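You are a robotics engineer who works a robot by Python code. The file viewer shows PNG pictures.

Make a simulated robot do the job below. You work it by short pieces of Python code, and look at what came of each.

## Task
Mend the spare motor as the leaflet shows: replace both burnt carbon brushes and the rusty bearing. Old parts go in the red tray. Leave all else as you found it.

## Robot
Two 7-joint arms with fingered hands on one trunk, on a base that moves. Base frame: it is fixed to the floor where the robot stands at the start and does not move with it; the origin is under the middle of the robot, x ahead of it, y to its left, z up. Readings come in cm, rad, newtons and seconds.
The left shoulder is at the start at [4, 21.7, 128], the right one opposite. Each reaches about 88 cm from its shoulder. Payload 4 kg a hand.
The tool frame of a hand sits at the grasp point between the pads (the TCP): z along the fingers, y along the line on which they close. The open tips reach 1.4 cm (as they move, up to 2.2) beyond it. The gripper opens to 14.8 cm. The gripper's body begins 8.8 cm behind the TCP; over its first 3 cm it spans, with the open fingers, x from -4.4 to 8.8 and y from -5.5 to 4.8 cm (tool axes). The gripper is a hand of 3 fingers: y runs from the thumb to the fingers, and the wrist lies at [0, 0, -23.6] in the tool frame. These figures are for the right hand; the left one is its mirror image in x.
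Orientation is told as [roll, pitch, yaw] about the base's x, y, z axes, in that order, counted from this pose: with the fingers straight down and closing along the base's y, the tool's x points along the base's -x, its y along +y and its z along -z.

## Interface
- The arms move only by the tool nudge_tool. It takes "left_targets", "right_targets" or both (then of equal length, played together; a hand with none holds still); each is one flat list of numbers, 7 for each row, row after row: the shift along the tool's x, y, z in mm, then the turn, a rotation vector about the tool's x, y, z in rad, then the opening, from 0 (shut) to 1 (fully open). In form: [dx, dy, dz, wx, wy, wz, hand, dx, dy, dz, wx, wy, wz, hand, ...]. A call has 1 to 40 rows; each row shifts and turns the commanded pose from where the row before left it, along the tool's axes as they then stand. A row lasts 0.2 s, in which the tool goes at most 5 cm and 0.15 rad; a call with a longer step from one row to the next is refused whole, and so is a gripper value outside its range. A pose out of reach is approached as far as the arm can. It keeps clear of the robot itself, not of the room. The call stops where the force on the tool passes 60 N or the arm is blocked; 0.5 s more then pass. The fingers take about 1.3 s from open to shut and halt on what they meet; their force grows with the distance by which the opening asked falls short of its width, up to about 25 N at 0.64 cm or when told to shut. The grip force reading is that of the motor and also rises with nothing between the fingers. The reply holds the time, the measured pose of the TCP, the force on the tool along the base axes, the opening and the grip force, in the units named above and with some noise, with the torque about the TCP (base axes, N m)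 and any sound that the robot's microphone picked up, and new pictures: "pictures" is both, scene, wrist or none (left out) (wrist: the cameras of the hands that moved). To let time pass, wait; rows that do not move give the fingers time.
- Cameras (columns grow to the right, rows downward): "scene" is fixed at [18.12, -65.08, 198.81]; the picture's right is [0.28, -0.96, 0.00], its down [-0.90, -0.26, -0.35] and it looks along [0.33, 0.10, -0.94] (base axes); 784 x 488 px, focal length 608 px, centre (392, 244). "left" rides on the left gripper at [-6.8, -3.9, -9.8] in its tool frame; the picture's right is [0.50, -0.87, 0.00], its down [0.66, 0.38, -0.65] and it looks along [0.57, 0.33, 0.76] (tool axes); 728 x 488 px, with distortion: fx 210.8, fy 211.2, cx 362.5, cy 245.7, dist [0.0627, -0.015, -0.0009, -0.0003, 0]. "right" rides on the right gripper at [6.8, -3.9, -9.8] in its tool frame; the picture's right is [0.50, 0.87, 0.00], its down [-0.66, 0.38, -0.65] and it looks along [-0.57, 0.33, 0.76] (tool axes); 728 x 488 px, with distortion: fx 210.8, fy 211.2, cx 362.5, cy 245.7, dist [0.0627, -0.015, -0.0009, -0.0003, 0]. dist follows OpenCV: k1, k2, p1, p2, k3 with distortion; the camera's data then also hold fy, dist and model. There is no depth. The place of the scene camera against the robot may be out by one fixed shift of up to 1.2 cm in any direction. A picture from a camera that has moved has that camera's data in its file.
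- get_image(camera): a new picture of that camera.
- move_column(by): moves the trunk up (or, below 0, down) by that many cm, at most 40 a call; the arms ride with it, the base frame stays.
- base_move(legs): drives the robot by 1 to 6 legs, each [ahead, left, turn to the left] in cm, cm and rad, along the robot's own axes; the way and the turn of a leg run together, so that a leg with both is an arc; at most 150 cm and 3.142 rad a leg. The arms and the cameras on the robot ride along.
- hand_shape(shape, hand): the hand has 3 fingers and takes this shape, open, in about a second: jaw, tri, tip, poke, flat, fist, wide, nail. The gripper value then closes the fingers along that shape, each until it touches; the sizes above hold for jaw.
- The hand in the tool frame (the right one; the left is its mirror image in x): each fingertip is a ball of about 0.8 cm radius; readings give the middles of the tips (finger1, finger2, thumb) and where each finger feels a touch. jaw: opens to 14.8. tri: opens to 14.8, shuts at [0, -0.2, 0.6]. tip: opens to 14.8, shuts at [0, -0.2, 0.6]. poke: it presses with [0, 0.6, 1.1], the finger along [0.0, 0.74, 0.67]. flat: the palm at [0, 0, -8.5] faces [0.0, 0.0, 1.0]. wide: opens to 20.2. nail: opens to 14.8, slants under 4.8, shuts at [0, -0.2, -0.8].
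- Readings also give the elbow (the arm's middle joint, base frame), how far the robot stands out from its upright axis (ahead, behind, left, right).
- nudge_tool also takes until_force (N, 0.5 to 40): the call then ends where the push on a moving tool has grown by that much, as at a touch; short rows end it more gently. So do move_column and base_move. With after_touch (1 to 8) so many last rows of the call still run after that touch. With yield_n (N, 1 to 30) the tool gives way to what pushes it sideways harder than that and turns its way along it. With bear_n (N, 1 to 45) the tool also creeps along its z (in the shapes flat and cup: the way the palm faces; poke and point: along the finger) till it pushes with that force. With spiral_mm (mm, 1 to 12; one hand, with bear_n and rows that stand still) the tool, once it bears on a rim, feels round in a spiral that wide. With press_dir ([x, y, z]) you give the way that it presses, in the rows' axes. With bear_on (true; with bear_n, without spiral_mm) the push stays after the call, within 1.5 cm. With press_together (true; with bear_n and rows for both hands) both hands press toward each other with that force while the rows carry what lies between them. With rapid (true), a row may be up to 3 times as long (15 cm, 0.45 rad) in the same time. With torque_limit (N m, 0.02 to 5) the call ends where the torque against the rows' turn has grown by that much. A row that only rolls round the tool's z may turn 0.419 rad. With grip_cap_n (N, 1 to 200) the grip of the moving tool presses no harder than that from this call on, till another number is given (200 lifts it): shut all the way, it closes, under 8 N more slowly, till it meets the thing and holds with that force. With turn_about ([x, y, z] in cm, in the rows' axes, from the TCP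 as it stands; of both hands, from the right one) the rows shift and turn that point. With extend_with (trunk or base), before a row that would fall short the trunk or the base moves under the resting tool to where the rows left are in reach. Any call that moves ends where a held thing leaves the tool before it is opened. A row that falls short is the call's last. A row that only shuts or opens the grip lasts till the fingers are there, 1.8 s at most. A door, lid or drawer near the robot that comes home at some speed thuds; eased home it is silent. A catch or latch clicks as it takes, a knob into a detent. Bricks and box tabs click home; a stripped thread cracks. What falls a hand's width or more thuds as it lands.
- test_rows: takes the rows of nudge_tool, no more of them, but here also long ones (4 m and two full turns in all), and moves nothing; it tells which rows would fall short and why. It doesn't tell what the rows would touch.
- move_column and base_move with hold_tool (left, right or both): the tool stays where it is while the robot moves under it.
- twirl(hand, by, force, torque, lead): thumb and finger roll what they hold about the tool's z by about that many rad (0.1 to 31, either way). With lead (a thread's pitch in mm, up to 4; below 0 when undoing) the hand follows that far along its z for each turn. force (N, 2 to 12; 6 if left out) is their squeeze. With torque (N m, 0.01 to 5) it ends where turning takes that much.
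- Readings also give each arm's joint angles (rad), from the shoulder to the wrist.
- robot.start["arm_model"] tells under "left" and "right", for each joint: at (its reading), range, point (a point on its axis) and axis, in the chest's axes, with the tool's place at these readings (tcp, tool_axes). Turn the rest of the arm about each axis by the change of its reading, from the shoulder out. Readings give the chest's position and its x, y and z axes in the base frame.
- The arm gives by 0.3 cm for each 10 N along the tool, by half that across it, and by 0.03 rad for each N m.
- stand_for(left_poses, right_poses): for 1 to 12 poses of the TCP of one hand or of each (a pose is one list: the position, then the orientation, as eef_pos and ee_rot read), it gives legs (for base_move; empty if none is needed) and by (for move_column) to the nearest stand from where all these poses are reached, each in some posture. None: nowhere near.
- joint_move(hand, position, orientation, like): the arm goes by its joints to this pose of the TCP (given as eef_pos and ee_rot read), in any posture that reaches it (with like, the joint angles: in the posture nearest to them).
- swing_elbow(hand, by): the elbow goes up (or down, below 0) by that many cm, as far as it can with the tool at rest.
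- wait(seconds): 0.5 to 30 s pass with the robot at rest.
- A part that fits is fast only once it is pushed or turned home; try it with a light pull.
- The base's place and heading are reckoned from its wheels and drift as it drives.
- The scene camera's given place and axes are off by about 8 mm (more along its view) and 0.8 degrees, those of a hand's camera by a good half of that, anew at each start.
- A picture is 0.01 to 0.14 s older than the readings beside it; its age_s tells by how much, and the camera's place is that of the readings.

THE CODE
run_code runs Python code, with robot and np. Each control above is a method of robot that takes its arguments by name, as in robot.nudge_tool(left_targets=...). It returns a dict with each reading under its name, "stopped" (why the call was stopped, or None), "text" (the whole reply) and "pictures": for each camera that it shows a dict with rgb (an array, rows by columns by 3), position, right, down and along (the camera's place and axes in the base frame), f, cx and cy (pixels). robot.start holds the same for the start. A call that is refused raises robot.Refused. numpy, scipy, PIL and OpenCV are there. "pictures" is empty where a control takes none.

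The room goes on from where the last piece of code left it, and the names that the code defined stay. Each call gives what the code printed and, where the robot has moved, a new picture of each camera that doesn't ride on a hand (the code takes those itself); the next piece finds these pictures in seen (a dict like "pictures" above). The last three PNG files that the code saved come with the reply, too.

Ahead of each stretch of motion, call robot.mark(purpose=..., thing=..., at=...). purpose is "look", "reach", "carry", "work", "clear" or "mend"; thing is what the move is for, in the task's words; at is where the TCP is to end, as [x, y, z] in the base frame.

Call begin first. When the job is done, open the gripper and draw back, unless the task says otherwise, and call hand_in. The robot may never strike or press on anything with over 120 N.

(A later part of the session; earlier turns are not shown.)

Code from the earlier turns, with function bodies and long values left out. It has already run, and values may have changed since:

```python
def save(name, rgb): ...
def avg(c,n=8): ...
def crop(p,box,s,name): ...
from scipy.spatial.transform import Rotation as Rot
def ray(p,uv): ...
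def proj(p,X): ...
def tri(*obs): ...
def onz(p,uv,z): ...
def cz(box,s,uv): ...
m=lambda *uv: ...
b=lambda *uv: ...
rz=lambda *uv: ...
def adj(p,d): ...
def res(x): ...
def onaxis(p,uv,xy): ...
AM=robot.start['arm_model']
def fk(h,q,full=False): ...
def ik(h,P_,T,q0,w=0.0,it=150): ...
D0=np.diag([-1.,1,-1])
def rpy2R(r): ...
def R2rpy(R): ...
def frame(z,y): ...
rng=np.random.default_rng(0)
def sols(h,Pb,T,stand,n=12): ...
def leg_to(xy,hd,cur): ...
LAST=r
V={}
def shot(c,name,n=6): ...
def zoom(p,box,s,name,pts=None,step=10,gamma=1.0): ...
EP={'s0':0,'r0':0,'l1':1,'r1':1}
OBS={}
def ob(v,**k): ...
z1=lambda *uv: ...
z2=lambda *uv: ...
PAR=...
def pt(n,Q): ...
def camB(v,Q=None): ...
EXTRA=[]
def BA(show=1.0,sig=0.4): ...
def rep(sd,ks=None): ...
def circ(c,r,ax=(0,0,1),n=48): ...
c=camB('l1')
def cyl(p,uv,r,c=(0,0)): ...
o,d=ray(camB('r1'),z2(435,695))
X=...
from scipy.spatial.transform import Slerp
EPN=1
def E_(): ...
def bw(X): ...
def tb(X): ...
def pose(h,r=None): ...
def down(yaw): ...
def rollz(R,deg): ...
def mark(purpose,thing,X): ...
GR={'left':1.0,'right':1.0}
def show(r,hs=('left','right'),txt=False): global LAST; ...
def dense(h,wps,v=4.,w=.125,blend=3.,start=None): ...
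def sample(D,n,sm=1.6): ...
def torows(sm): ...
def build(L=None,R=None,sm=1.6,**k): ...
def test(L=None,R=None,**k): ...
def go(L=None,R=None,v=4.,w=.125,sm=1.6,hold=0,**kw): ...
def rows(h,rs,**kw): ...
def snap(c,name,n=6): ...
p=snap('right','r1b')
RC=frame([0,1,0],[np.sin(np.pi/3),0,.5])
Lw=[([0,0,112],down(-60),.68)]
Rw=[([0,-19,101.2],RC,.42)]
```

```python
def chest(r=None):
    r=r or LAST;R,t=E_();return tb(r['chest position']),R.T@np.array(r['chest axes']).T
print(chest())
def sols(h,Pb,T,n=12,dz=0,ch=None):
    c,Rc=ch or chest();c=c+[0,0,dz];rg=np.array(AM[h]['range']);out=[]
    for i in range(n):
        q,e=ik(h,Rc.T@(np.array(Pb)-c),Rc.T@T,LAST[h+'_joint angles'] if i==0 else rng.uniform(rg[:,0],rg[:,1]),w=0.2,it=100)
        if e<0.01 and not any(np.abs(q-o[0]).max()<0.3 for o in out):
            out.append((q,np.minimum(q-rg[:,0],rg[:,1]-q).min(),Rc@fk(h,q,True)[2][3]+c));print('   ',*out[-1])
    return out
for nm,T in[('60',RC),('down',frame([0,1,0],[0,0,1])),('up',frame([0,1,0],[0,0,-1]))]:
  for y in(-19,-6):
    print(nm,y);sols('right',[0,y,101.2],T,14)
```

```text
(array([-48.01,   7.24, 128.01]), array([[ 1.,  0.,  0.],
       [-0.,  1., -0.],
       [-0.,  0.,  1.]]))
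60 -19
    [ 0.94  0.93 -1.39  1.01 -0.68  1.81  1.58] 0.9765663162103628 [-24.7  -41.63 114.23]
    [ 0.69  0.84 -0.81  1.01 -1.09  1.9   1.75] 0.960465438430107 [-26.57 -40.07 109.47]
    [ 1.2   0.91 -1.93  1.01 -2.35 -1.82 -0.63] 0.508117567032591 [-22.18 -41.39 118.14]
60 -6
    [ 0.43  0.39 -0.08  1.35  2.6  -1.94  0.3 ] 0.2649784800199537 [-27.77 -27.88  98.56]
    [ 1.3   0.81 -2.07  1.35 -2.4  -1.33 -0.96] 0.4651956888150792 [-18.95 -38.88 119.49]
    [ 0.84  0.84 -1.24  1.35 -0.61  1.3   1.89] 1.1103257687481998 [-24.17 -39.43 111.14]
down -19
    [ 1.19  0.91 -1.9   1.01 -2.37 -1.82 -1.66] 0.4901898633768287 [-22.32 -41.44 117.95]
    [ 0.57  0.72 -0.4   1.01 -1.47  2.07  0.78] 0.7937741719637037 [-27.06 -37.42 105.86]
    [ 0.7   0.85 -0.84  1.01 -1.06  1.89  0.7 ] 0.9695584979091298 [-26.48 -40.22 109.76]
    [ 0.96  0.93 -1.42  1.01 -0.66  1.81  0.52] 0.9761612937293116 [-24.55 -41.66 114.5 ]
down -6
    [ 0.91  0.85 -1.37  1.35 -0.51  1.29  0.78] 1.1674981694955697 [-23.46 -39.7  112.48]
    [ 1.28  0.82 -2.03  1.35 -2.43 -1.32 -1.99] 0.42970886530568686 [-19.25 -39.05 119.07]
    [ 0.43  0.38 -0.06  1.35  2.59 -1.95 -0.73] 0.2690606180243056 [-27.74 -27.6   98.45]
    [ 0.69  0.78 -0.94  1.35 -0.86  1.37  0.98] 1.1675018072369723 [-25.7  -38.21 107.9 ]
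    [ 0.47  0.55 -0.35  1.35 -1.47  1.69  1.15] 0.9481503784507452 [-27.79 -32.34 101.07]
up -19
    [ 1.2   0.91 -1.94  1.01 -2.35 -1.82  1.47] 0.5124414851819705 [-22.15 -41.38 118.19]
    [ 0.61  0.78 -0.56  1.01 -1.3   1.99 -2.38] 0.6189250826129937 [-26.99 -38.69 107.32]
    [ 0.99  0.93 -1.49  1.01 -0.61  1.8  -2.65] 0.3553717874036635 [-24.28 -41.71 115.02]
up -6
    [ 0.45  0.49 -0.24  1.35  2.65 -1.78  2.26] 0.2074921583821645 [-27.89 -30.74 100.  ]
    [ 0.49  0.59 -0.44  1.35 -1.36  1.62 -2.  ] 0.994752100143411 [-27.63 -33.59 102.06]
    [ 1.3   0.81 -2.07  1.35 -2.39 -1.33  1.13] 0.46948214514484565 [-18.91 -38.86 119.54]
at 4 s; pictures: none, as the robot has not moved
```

```python
def jpath(h,q1,n=9):
    c,Rc=chest();q0=np.array(LAST[h+'_joint angles'])
    for s in np.linspace(0,1,n):
        p,T,pts,_=fk(h,q0+(np.array(q1)-q0)*s,True);print(round(s,2),'tcp',Rc@p+c,'z',Rc@T[:,2],'wrist',Rc@pts[5]+c,'elbow',Rc@pts[3]+c)
qR=[0.82,0.89,-1.1,1.01,-0.87,1.84,1.66]
jpath('right',qR)
```

```text
0.0 tcp [-16.15 -32.93 127.08] z [ 0.  0. -1.] wrist [-16.22 -32.94 150.64] elbow [-39.68 -46.69 144.22]
0.12 tcp [-16.46 -34.84 124.21] z [-0.03  0.27 -0.96] wrist [-15.76 -41.11 146.91] elbow [-41.56 -48.84 139.51]
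0.25 tcp [-15.97 -35.71 120.91] z [-0.03  0.52 -0.86] wrist [-15.31 -47.85 141.09] elbow [-42.32 -50.19 134.34]
0.38 tcp [-14.61 -35.52 117.32] z [-0.01  0.72 -0.7 ] wrist [-14.39 -52.46 133.7 ] elbow [-41.88 -50.68 129.05]
0.5 tcp [-12.45 -34.23 113.63] z [ 0.01  0.86 -0.51] wrist [-12.68 -54.54 125.58] elbow [-40.25 -50.31 123.99]
0.62 tcp [ -9.64 -31.8  110.03] z [ 0.02  0.95 -0.32] wrist [-10.15 -54.1  117.61] elbow [-37.56 -49.08 119.51]
0.75 tcp [ -6.41 -28.26 106.7 ] z [ 0.02  0.99 -0.17] wrist [ -6.94 -51.49 110.6 ] elbow [-34.01 -47.05 115.89]
0.88 tcp [ -3.03 -23.77 103.85] z [ 0.01  1.   -0.05] wrist [ -3.34 -47.3  105.11] elbow [-29.87 -44.3  113.34]
1.0 tcp [  0.27 -18.64 101.58] z [-0.01  1.    0.01] wrist [  0.4  -42.2  101.46] elbow [-25.45 -40.93 111.98]
at 4 s; pictures: none, as the robot has not moved
```

```python
def jmove(h,X,T,like=None):
    R,t=E_();k={'like':[float(x) for x in like]} if like is not None else {}
    return show(robot.joint_move(hand=h,position=[float(x) for x in bw(X)],orientation=[float(x) for x in R2rpy(R@T)],**k),[h])
mark('reach','right brush cap',[0,-19,101.2])
jmove('right',[0,-19,101.2],RC,qR)
snap('right','r2');snap('left','l1b')
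mark('reach','fan cowl',[0,0,112])
go([([0,0,112],down(-60),.68)],[(None,None,.42)],hold=1)
for c,n in(('left','l2'),('right','r3')):crop(snap(c,n),(0,0,728,488),2,c+'.png')
```

```text
time_s: 8.2 | stopped: None
  right p [ -0.   -18.95 101.27] z [-0.001, 1.0, -0.0] y [0.867, 0.001, 0.498] F [ 0.17 -0.36 -0.3 ] M [-0.02  0.02  0.  ] w 14.81 g 0.0 
     q [0.806, 0.923, -1.101, 1.066, -0.843, 1.799, 1.696] tips [[7.1, 4.06, 0.61], [-7.08, 4.13, 0.55], [0.06, -8.19, 0.58]]
time_s: 11.8|left joints allow a turn about the tool's z of: [1.047, -5.236]|right joints allow a turn about the tool's z of: [1.396, -4.712] | stopped: None
  left p [ -0.04   0.11 112.15] z [-0.001, -0.002, -1.0] y [0.866, 0.501, -0.002] F [-0.59 -0.38  0.3 ] M [-0.03 -0.01  0.02] w 9.96 g 0.0 
     q [1.773, 0.03, -1.609, 1.417, -1.983, 1.906, -1.841] tips [[-4.96, 2.85, 0.62], [4.99, 2.9, 0.63], [0.01, -5.76, 0.55]]
  right p [  0.01 -18.95 101.28] z [-0.003, 1.0, -0.001] y [0.866, 0.003, 0.5] F [0.37 0.39 0.8 ] M [ 0.   -0.03 -0.01] w 6.27 g 0.3 
     q [0.805, 0.92, -1.103, 1.059, -0.845, 1.803, 1.689] tips [[3.33, 1.92, 0.62], [-3.3, 1.91, 0.52], [0.03, -3.92, 0.56]]
at 12 s; pictures: scene, left.png, right.png
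```

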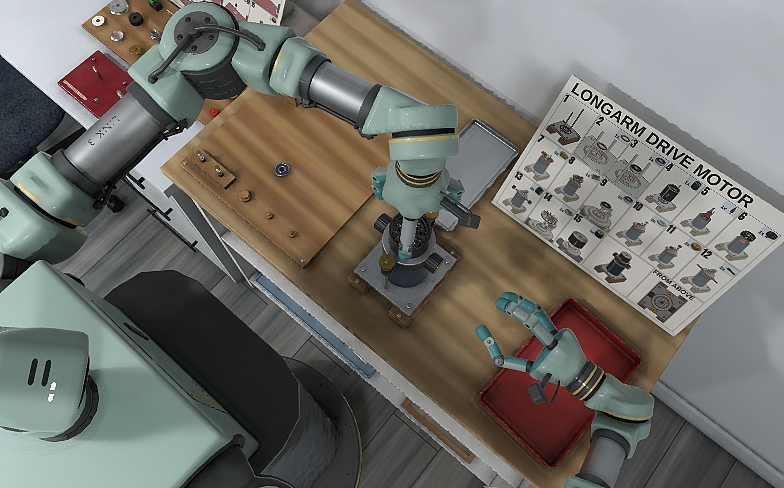

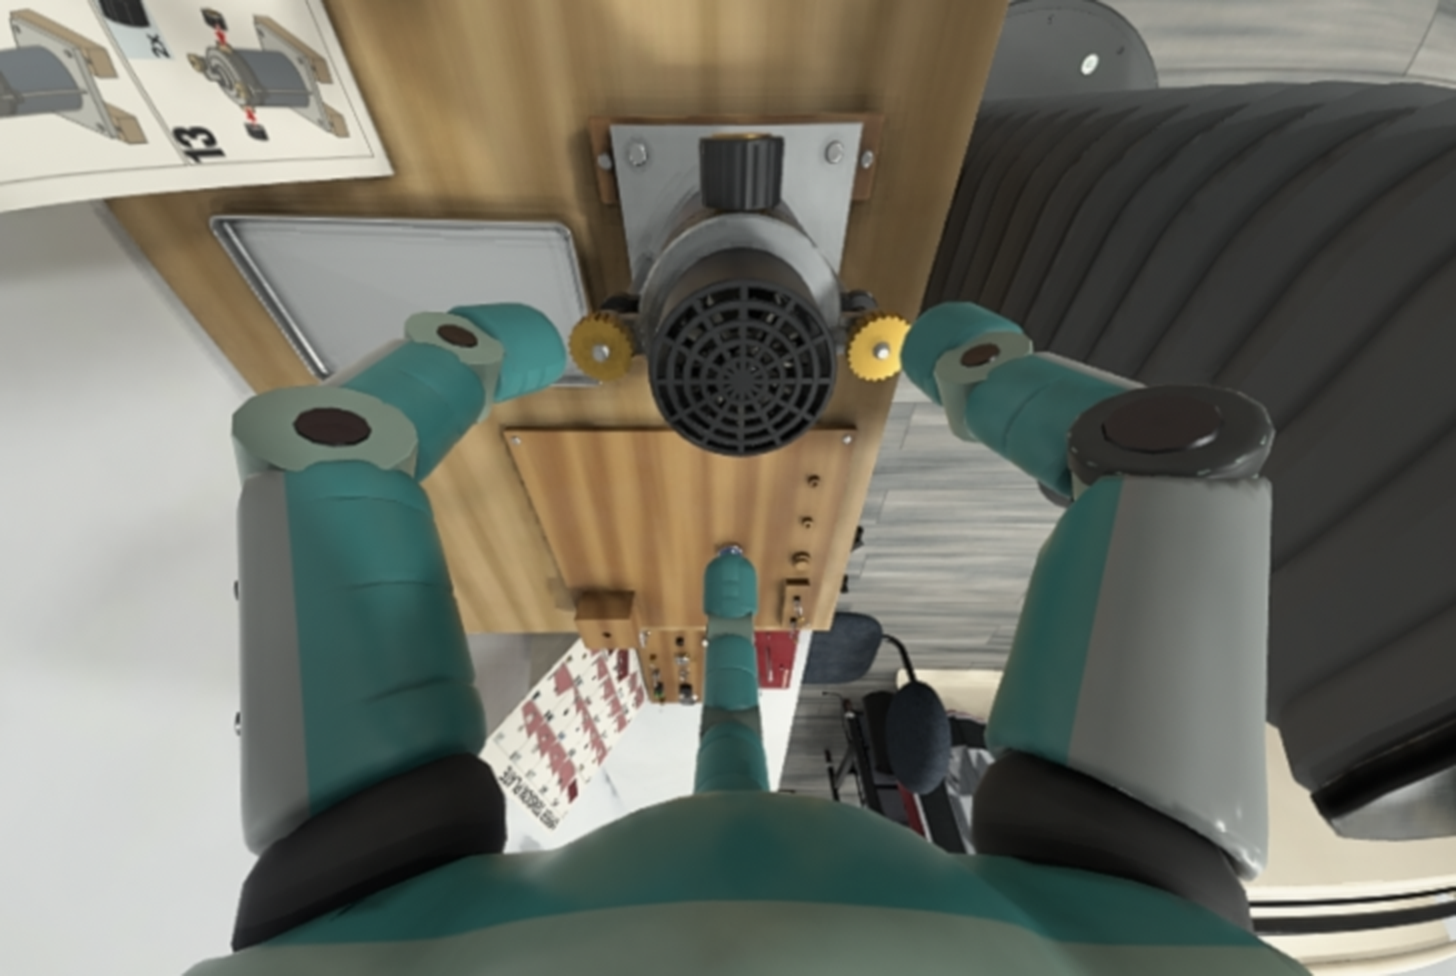

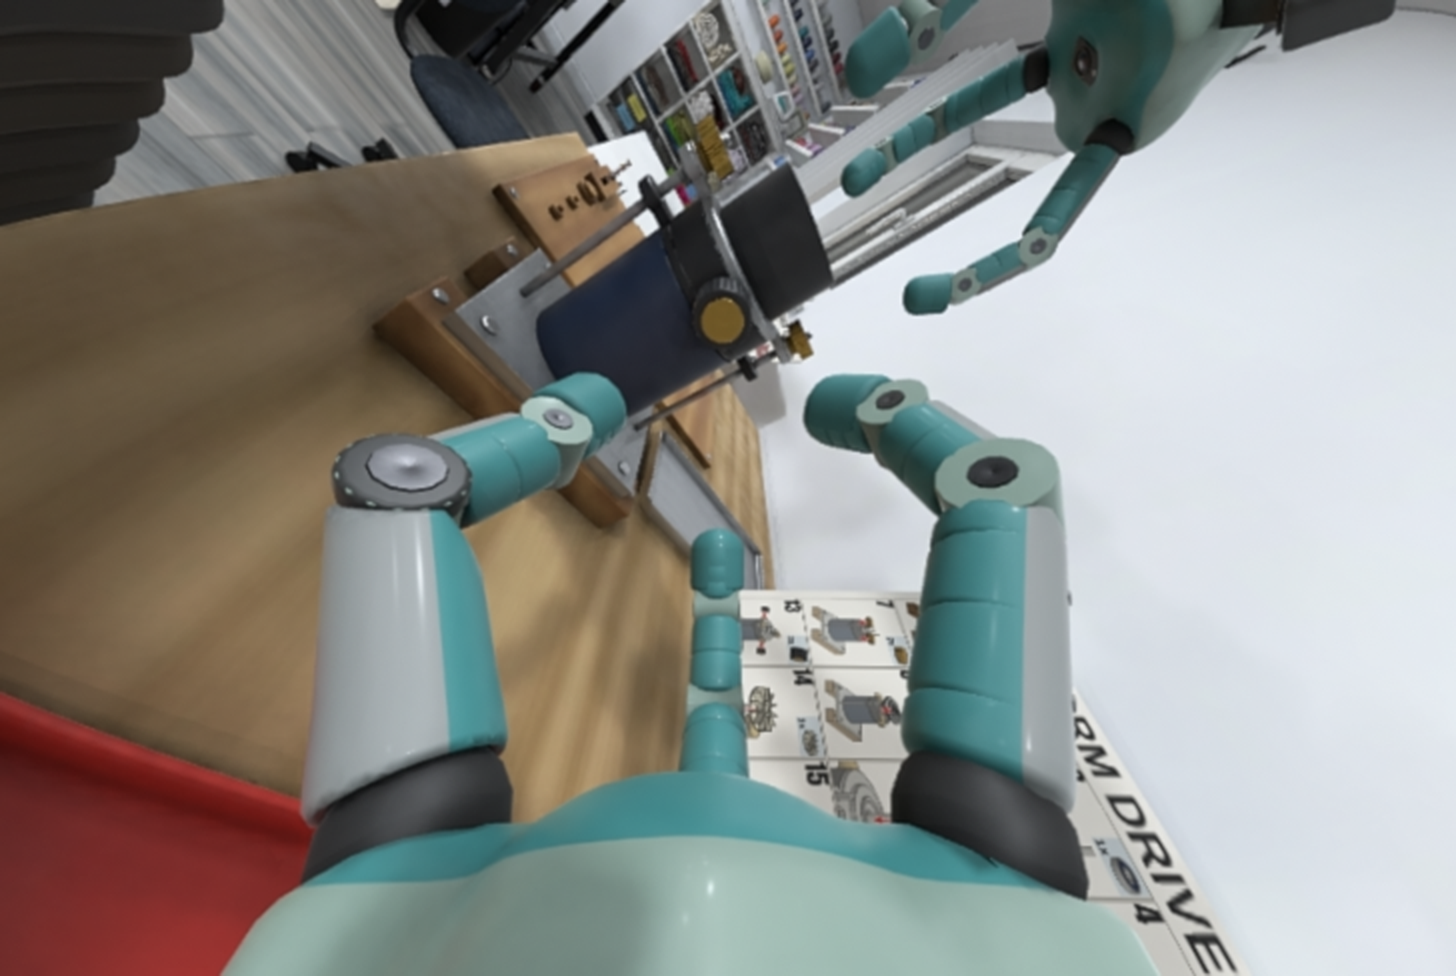

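```python
NM=['pFR','pFL','pBR','pBL','fFR','fFL','fBR','fBL','cFR','cFL','cBR','cBL','rodF','rodB','cowl','bFR','bBR','bFL','hole','newb']
def pred(v,names=NM): return proj(camB(v),np.array([pt(n,PAR) for n in names]))
zoom(V['l2'],(240,45,465,245),6,'a.png',pred('l2'),gamma=.8)
zoom(V['r2'],(180,55,430,270),5.5,'b.png',pred('r2'),gamma=.8)
```

```text
at 12 s; pictures: a.png, b.png
```

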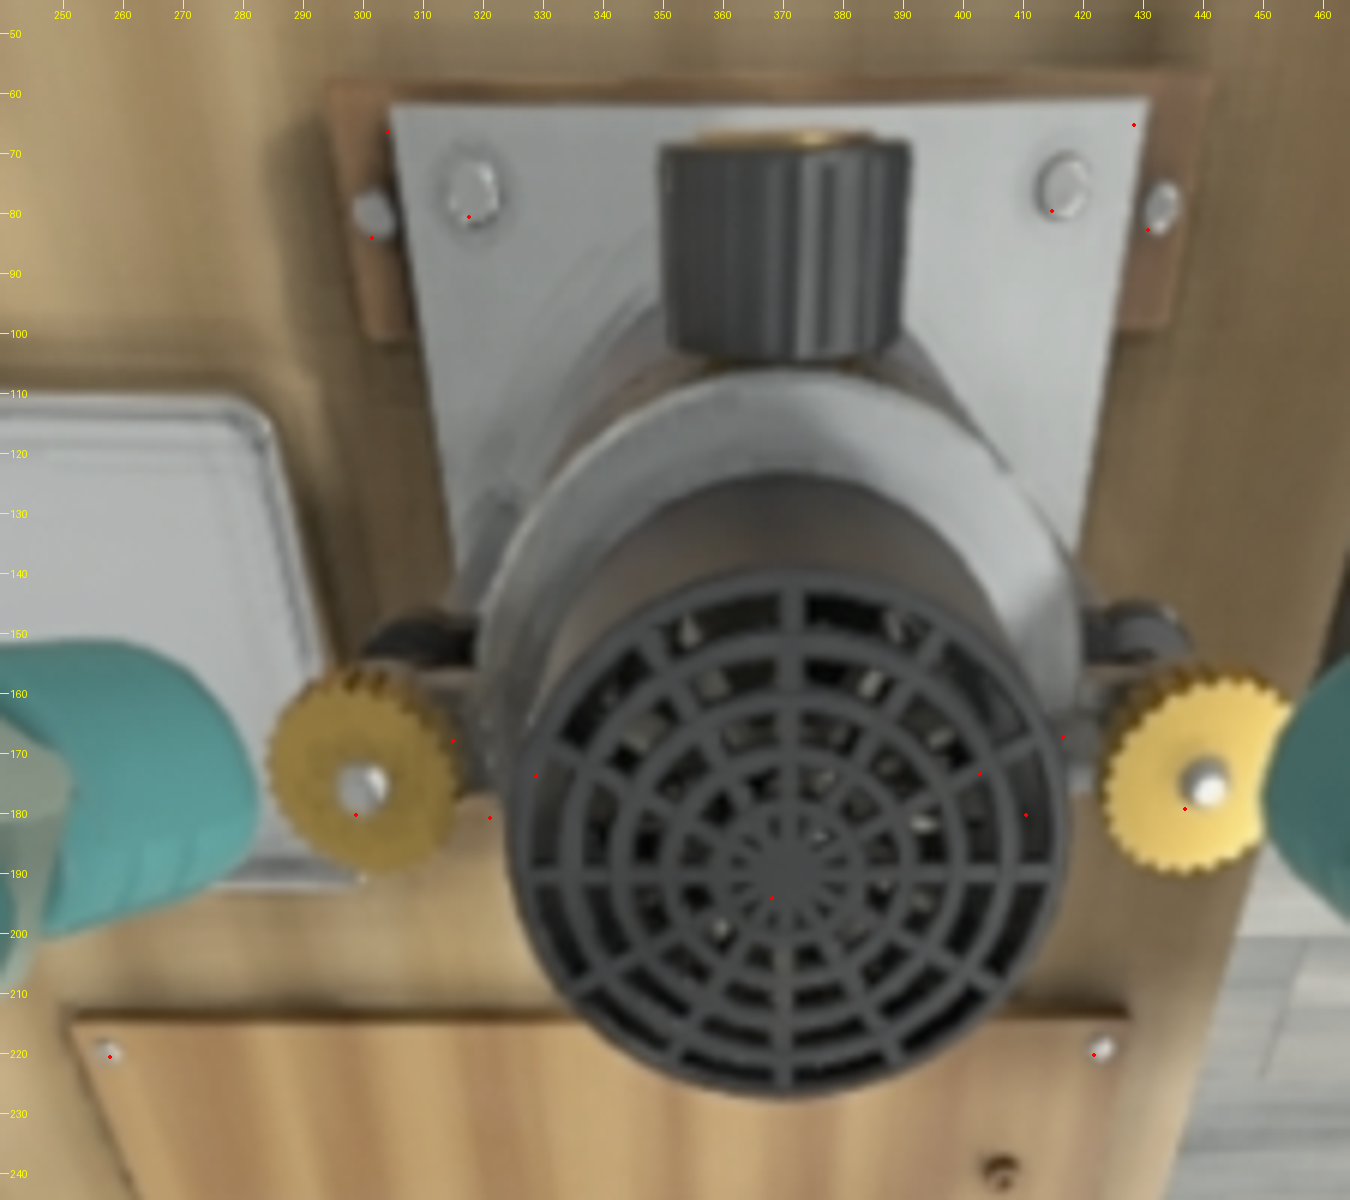

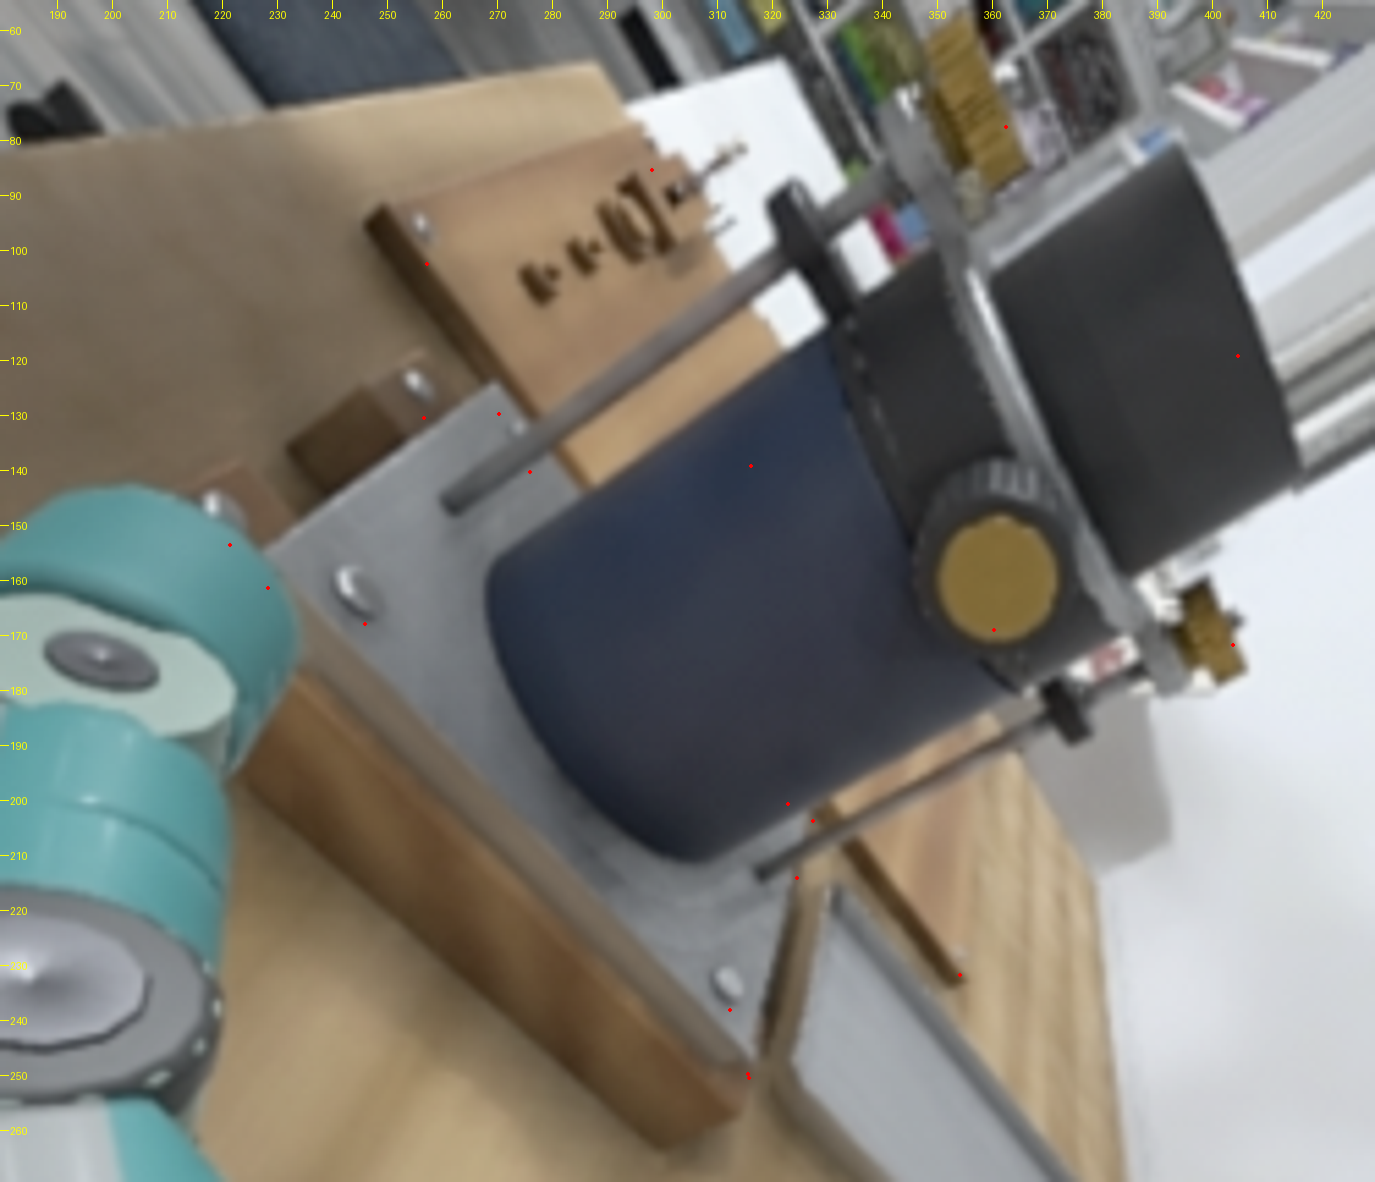

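```python
za=lambda *uv:cz((240,45),6,uv);zb=lambda *uv:cz((180,55),5.5,uv)
ob('l2',pBR=za(473,192),pFR=za(1064,186),fBR=za(374,213),fFR=za(1162,207),cBR=za(390,103),cFR=za(1150,97),rodB=za(359,790),rodF=za(1209,788),cowl=za(789,876),bBR=za(107,1052),bFR=za(1101,1048),hole=(303.2,317.2),capR=za(785,138))
ob('r2',pFR=zb(354,589),pBR=zb(729,985),fFL=zb(418,382),cFL=zb(497,381),cFR=zb(262,549),cBR=zb(756,1066),bFR=zb(421,224),rodB=zb(1240,618),capR=zb(997,580),rfF=zb(447,502),rfB=zb(760,877))
ob('r1',capR=z2(435,695));ob('s0',rfF=m(355,760))
del OBS[('l2','capR')]
for n in V:
    if 'tool' in V[n] and V[n]['tool']:
        t,T=V[n]['tool'];p=V[n];print(n,T.T@(p['position']-t),(T.T@p['right']).round(4).tolist(),(T.T@p['along']).round(4).tolist())
sd=BA();rep(sd)
zoom(V['l1'],(150,110,230,240),6,'a.png');zoom(V['l1'],(500,110,630,240),6,'b.png')
A=np.hstack([V['l1']['rgb'][130:180,165:215],V['l1']['rgb'][130:180,520:570],V['r1']['rgb'][150:200,175:225],V['r1']['rgb'][150:200,485:535]]);crop(A,(0,0,200,50),7,'a.png')
```

```text
r1b [ 6.81 -3.59 -9.8 ] [0.4986, 0.8668, -0.001] [-0.5652, 0.3259, 0.7579]
r2 [ 6.87 -3.91 -9.64] [0.5014, 0.8653, -0.0013] [-0.5646, 0.3283, 0.7573]
l1b [-6.72 -3.86 -9.65] [0.4987, -0.8668, -0.0012] [0.5678, 0.3256, 0.756]
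l2 [-6.72 -3.95 -9.7 ] [0.499, -0.8666, 0.0008] [0.5677, 0.3276, 0.7553]
r3 [ 6.89 -3.92 -9.64] [0.5004, 0.8659, -0.0024] [-0.5656, 0.329, 0.7562]
cost 44.3 n 80
  res r2 cBR [-0.82 -2.01]
p [ 5.62  5.4  90.26] +- [0.03 0.03 0.17]
f [ 7.84  4.99 89.07] +- [0.05 0.03 0.18]
c [ 6.98  6.59 90.14] +- [0.04 0.04 0.17]
rod [  5.7 105. ] +- [0.03 0.13]
cowl [107.46] +- [0.14]
bz [87.25] +- [0.21]
scene [0.15 0.46 2.83] [ 0.45  1.36 -0.35] +- [0.39 0.33 0.52] [0.16 0.15 0.24]
left [-0.19  0.36  0.44] [ 0.18 -0.16  0.02] +- [0.08 0.11 0.13] [0.12 0.19 0.2 ]
right [-0.06  0.08 -0.46] [-0.1   0.3  -0.11] +- [0.15 0.16 0.17] [0.2  0.16 0.17]
ep0 [ 54.57 -59.94] -23.85 +- [0.24 0.23] 0.27
ep1 [ 54.03 -60.16] -24.46 +- [0.08 0.07] 0.24
bBR [20.91 15.97] +- [0.15 0.12]
bFL [-11.05  47.8 ] +- [0.13 0.29]
bFR [-11.04  15.95] +- [0.07 0.11]
hole [16.32 43.25 91.63] +- [0.14 0.32 0.27]
newb [ 0.32 31.93 87.69] +- [0.21 0.32 0.54]
peg3 [-8.42 20.97 87.42] +- [0.08 0.17 0.31]
capR [  0.04  -6.33 101.4 ] +- [0.09 0.2  0.15]
rfF [-5.74 -0.12 90.22] +- [0.05 0.09 0.19]
at 12 s; pictures: b.png, a.png
```

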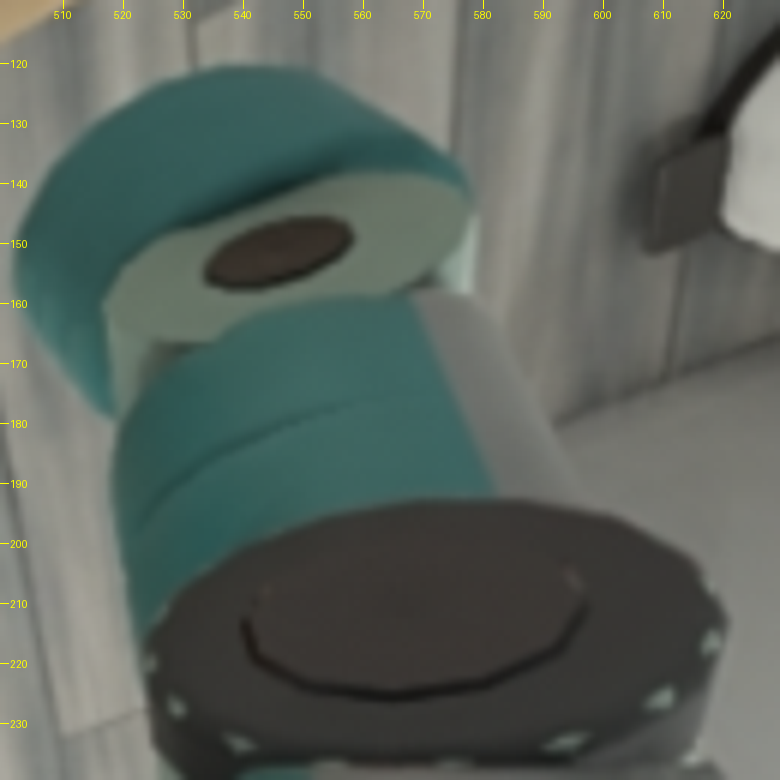

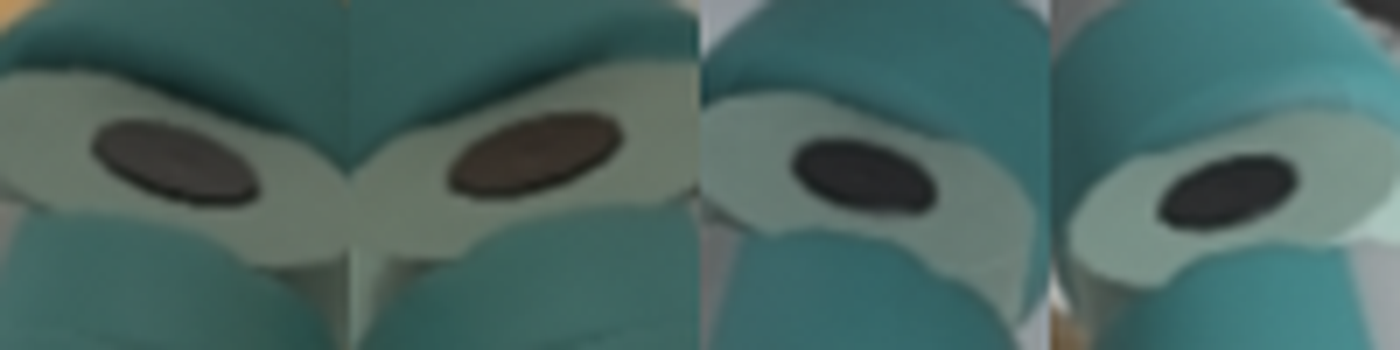

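```python
def nomcam(h):
    s=1 if h=='right' else -1
    pos=np.array([6.8*s,-3.926,-9.75]);al=np.array([-.5672*s,.3275,.7557]);al/=np.linalg.norm(al);ri=np.array([.5,.866*s,0]);ri-=al*(ri@al);ri/=np.linalg.norm(ri)
    return pos,np.stack([ri,np.cross(al,ri),al],1)
def camT(h,Q=None):
    Q=Q or PAR;pos,R=nomcam(h);d=Q[h];pos=pos+R@d[:3];R=R@Rot.from_rotvec(d[3:]).as_matrix()
    q={k:V['l1'][k] for k in('f','fy','cx','cy','dist')};q.update(position=pos,right=R[:,0],down=R[:,1],along=R[:,2]);return q
DISC={'left':[(165+176/7-.5,130+163/7-.5),(520+(535-350)/7-.5,130+156/7-.5)],'right':[(175+(865-700)/7-.5,150+177/7-.5),(485+(1228-1050)/7-.5,150+192/7-.5)]}
PAR['disc']=np.array([4.9,6.8,-2.])
def discres(Q):
    o=[]
    for h in DISC:
        pos,R=nomcam(h);a=np.r_[pos[:2]/np.linalg.norm(pos[:2]),0];d=Q['disc']
        for sgn,uv in zip((-1,1),DISC[h]):o+=list((proj(camT(h,Q),a*d[0]+sgn*R[:,0]*d[1]+[0,0,d[2]])-uv)/1.5)
    return np.array(o)
EXTRA[:]=[discres];sd=BA();rep(sd);print(discres(PAR)*1.5)
for a,b_ in(('r1','r1b'),('l1','l1b'),('r2','r3')):print(V[a]['position']-V[b_]['position'],(V[a]['along']-V[b_]['along'])*100)
print(pose('left'),pose('right')[0])
```

```text
cost 46.8 n 80
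  res r2 cBR [-0.78 -2.17]
p [ 5.6   5.38 90.5 ] +- [0.03 0.03 0.1 ]
f [ 7.81  4.97 89.32] +- [0.04 0.03 0.12]
c [ 6.95  6.56 90.39] +- [0.04 0.04 0.1 ]
rod [  5.68 105.16] +- [0.03 0.09]
cowl [107.62] +- [0.1]
bz [87.49] +- [0.15]
scene [-0.16  0.62  2.99] [ 0.47  1.41 -0.19] +- [0.32 0.31 0.51] [0.15 0.15 0.2 ]
left [-0.12  0.4   0.34] [ 0.16 -0.16  0.02] +- [0.04 0.09 0.12] [0.12 0.15 0.15]
right [ 0.22 -0.01 -0.47] [-0.2   0.12 -0.06] +- [0.05 0.09 0.16] [0.13 0.13 0.14]
ep0 [ 54.31 -59.78] -24.03 +- [0.19 0.19] 0.23
ep1 [ 53.98 -60.21] -24.47 +- [0.05 0.06] 0.18
bBR [20.84 15.92] +- [0.14 0.12]
bFL [-11.01  47.61] +- [0.12 0.27]
bFR [-11.01  15.89] +- [0.07 0.1 ]
hole [16.25 43.08 91.88] +- [0.14 0.3  0.22]
newb [ 0.31 31.8  87.94] +- [0.2  0.31 0.51]
peg3 [-8.4  20.88 87.7 ] +- [0.08 0.17 0.26]
capR [  0.06  -6.3  101.61] +- [0.08 0.17 0.09]
rfF [-5.72 -0.12 90.46] +- [0.05 0.09 0.13]
disc [ 5.34  4.86 -3.55] +- [0.31 0.66 0.83]
[ 0.33 -0.17  0.39  0.09  0.55  0.67  0.49 -0.59]
[-0.14 -0.42 -0.11] [-0.11  0.3  -0.06]
[ 0.05 -0.36 -0.06] [0.18 0.31 0.13]
[ 0.    0.   -0.01] [-0.03  0.04 -0.02]
(array([  0.44,   0.32, 112.15]), array([[-0.5 ,  0.87, -0.  ],
       [ 0.87,  0.5 , -0.  ],
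       [-0.  , -0.  , -1.  ]])) [  0.38 -18.74 101.28]
at 12 s; pictures: none, as the robot has not moved
```

```python
mark('reach','fan cowl',[0,0,106.4])
go([([0,0,109.5],down(-60),.60),([0,0,106.4],None,.58,2.)])
r=rows('left',[[0,0,0,0,0,0,0]],grip_cap_n=14)
zoom(snap('left','l3'),(180,60,560,360),3.5,'a.png');zoom(snap('right','r4'),(300,20,500,220),5,'b.png')
```

```text
time_s: 13.1|left joints allow a turn about the tool's z of: [1.222, -5.236] | stopped: None
  left p [  0.02   0.11 106.38] z [0.0, -0.001, -1.0] y [0.868, 0.496, 0.0] F [-0.17  0.36 -0.3 ] M [-0.05 -0.03  0.  ] w 8.66 g 0.1 
     q [1.676, 0.026, -1.649, 1.456, -2.033, 1.82, -1.763] tips [[-4.4, 2.59, 0.59], [4.47, 2.55, 0.62], [-0.05, -5.11, 0.67]]
time_s: 14.6|left_mean force: [-0.18, -0.19, -0.26]|left_touch: [[-2.84, 1.8, 0.63], [2.91, 1.76, 0.59], [-0.02, -3.44, 0.58]]|right_mean force: [0.07, -0.15, -0.11]|left joints allow a turn about the tool's z of: [1.222, -5.236] | stopped: None
  left p [ -0.01  -0.03 106.38] z [-0.001, -0.002, -1.0] y [0.868, 0.496, -0.002] F [-0.67 -1.18  0.4 ] M [ 0.01  0.04 -0.01] w 6.25 g 14.6 
     q [1.674, 0.028, -1.649, 1.456, -2.033, 1.819, -1.763] tips [[-3.39, 1.9, 0.65], [3.49, 1.99, 0.52], [-0.05, -3.94, 0.55]]
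at 15 s; pictures: scene, a.png, b.png
```

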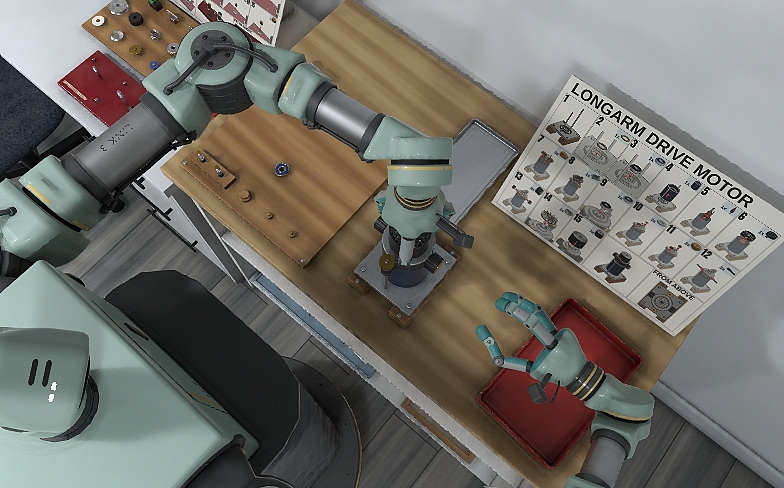

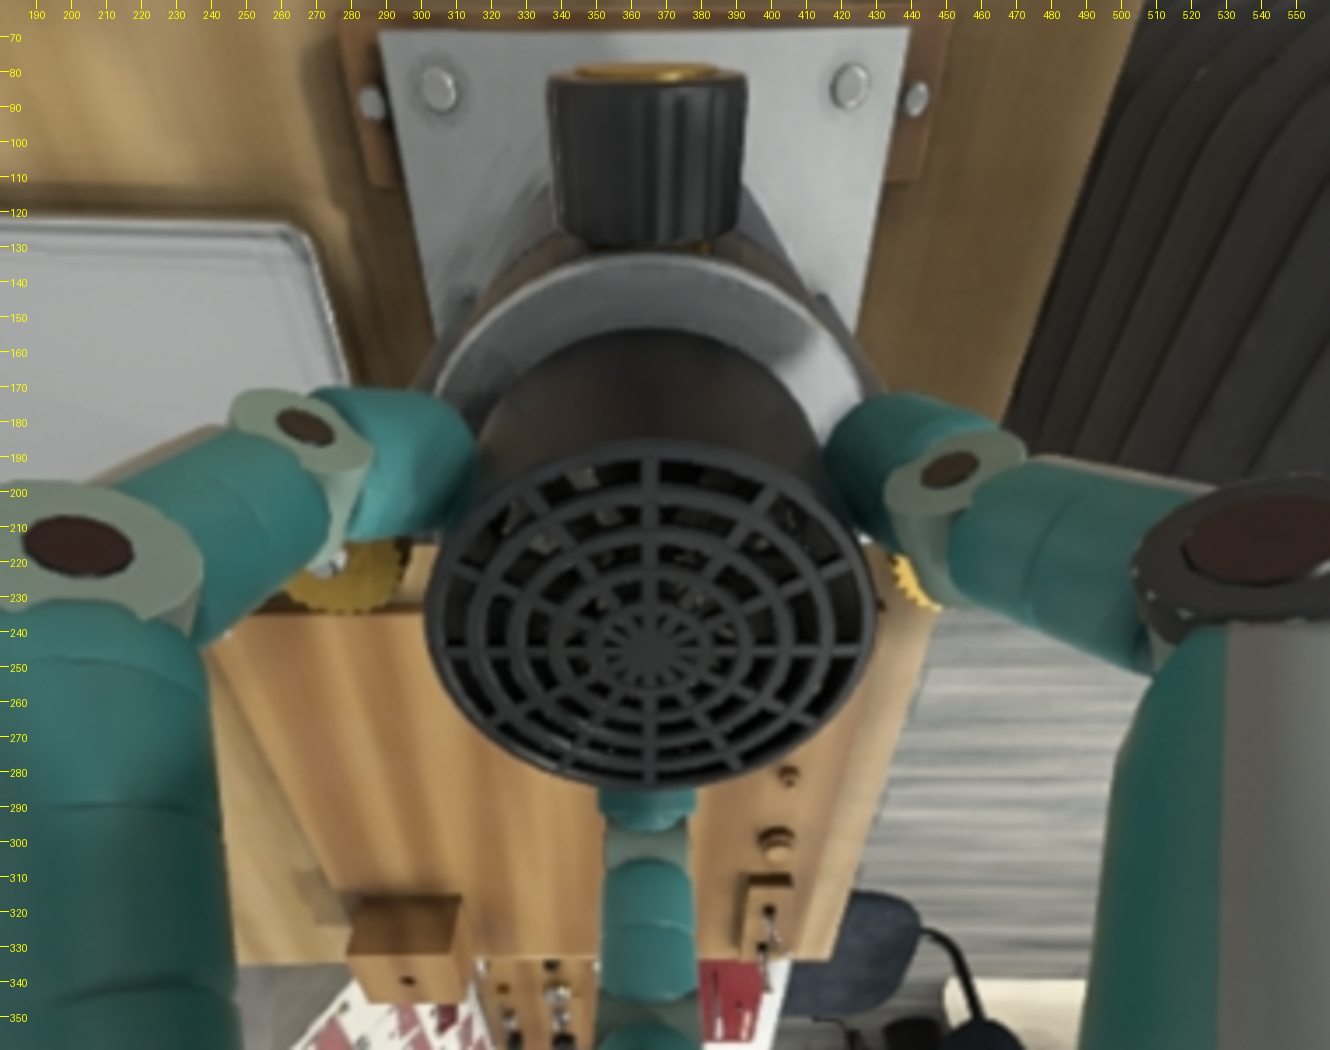

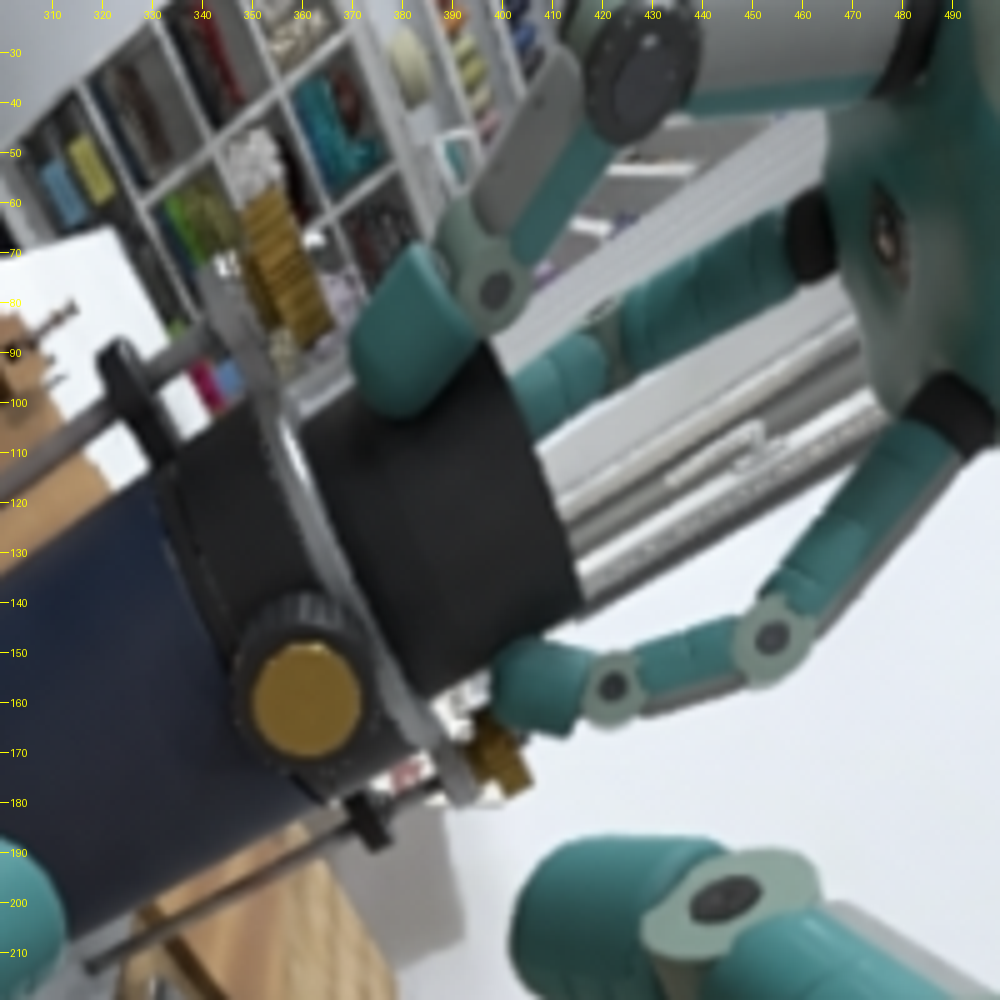

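```python
za=lambda *uv:cz((180,60),3.5,uv)
ob('l3',pBR=za(439,89),pFR=za(850,86),fBR=za(372,102),fFR=za(916,98),cBR=za(378,31),cFR=za(910,27),cowl=za(650,652),hole=za(408,981))
def tool_from_cam(v):
    p=V[v];pos,R=nomcam(p['cam']);Rc=np.stack([p['right'],p['down'],p['along']],1);T=Rc@R.T;E,t=E_();return tb(p['position']-T@pos),E.T@T
sd=BA();rep(sd,['p','cowl','bz','left','right','ep1','capR'])
COWL_GRIP=(tool_from_cam('l3'),pose('left'));print(COWL_GRIP[0][0],COWL_GRIP[1][0])
mark('work','fan cowl',[0,0,111.9])
r=rows('left',[[0,0,-3,0,0,0,0]]*3+[[0,0,-5,0,0,0,0]]*9,until_force=22)
zoom(snap('right','r5'),(300,20,500,220),5,'b.png')
```

```text
cost 50.0 n 88
  res r2 cBR [-0.83 -2.25]
p [ 5.61  5.4  90.44] +- [0.03 0.03 0.09]
cowl [107.63] +- [0.1]
bz [87.43] +- [0.15]
left [-0.12  0.44  0.26] [ 0.16 -0.14  0.01] +- [0.03 0.08 0.1 ] [0.11 0.14 0.14]
right [ 0.22  0.04 -0.53] [-0.18  0.1  -0.08] +- [0.05 0.08 0.14] [0.13 0.13 0.14]
ep1 [ 53.99 -60.2 ] -24.46 +- [0.04 0.06] 0.17
capR [  0.07  -6.3  101.58] +- [0.07 0.17 0.09]
[  0.01   0.01 106.28] [ -0.03  -0.04 106.38]
time_s: 17.5|left_touch: [[-2.77, 1.83, 0.59], [3.12, 1.74, 0.61], [0.03, -3.35, 0.61]]|left joints allow a turn about the tool's z of: [1.222, -5.236]|heard: pop | stopped: None
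  left p [ -0.11  -0.09 111.75] z [-0.001, -0.002, -1.0] y [0.868, 0.496, -0.002] F [0.5  0.12 0.  ] M [-0.02 -0.02 -0.01] w 6.26 g 13.9 
     q [1.772, 0.024, -1.607, 1.431, -1.981, 1.901, -1.82] tips [[-3.34, 1.91, 0.61], [3.56, 2.03, 0.65], [0.06, -3.8, 0.53]]
at 18 s; pictures: scene, b.png
```

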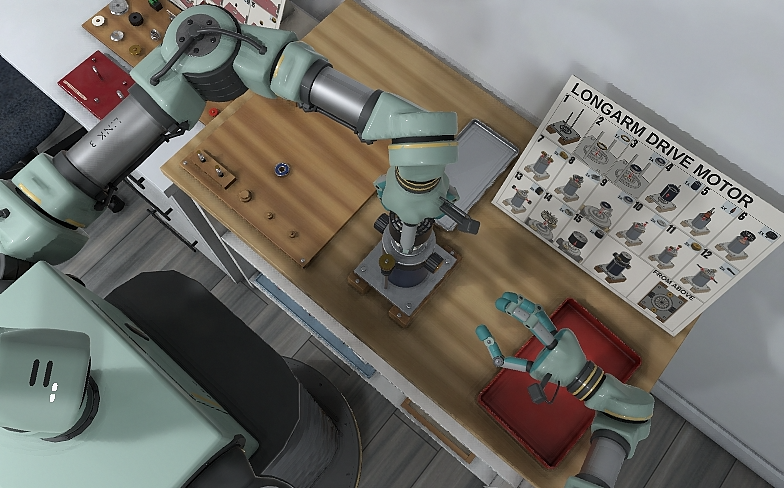

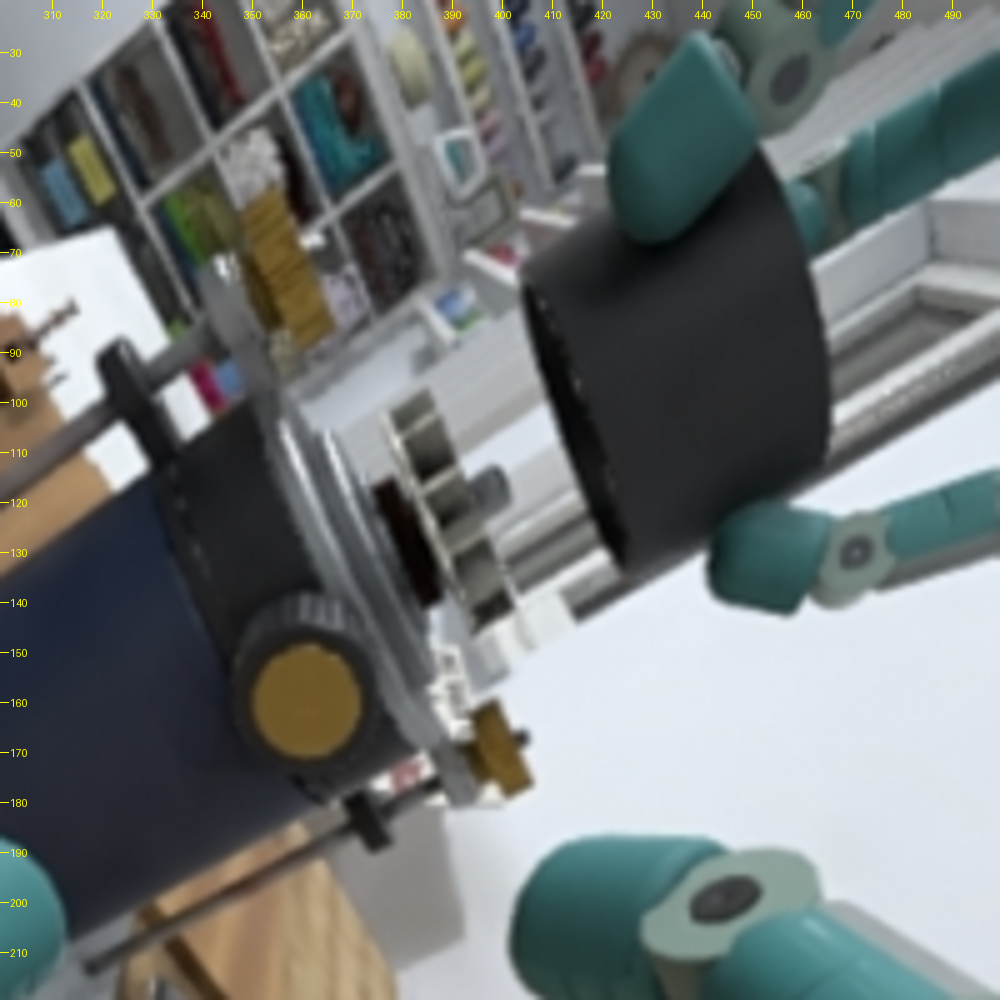

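```python
snap('left','l4')
PARK={'cowl':[9,23.5]}
Lw=[([3,11,112],down(-60)),([9,23.5,104],None),([9,23.5,91.3],None)]
test(Lw)
mark('carry','fan cowl',[9,23.5,90.1])
go(Lw)
r=rows('left',[[0,0,3,0,0,0,0]]*7,until_force=3)
zoom(V['l4'],(250,50,480,260),5,'a.png',gamma=.8);zoom(snap('left','l5'),(100,0,628,400),2.5,'b.png')
```

```text
12 rows: every row is in reach
left fingertips at the last pose, as now bent (base frame): [[74.4, -45.5, 90.8], [73.7, -38.7, 90.9], [68.3, -42.8, 90.8]]
time_s: 20.5|left_touch: [[-2.82, 1.87, 0.57], [3.04, 1.77, 0.62], [0.02, -3.27, 0.61]]|left joints allow a turn about the tool's z of: [0.873, -5.585] | stopped: None
  left p [ 9.09 23.9  91.39] z [-0.001, 0.008, -1.0] y [0.865, 0.501, 0.003] F [ 0.66 -0.25 -1.  ] M [-0.03 -0.   -0.04] w 6.26 g 13.6 
     q [1.428, 0.469, -1.745, 1.353, -2.115, 1.566, -2.162] tips [[-3.35, 1.97, 0.51], [3.56, 2.03, 0.65], [0.06, -3.8, 0.53]]
time_s: 22.3|left_touch: [[-2.77, 1.78, 0.47], [3.08, 1.7, 0.58], [0.01, -3.33, 0.6]]|left joints allow a turn about the tool's z of: [0.873, -5.585]|stopped in row 7 (left hand): the force on the tool changed by as much as was asked; the commanded pose now lies on the row's line, as far along as the tool got | stopped: stopped in row 7 (left hand): the force on the tool changed by as much as was asked; the commanded pose now lies on the row's line, as far along as the tool got
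  left p [ 9.15 23.66 90.2 ] z [-0.002, 0.009, -1.0] y [0.865, 0.501, 0.003] F [-0.47 -0.65  0.7 ] M [ 0.    0.   -0.03] w 6.26 g 14.3 
     q [1.405, 0.459, -1.749, 1.337, -2.119, 1.545, -2.157] tips [[-3.26, 1.9, 0.5], [3.56, 2.03, 0.65], [0.06, -3.8, 0.53]]
at 22 s; pictures: scene, a.png, b.png
```

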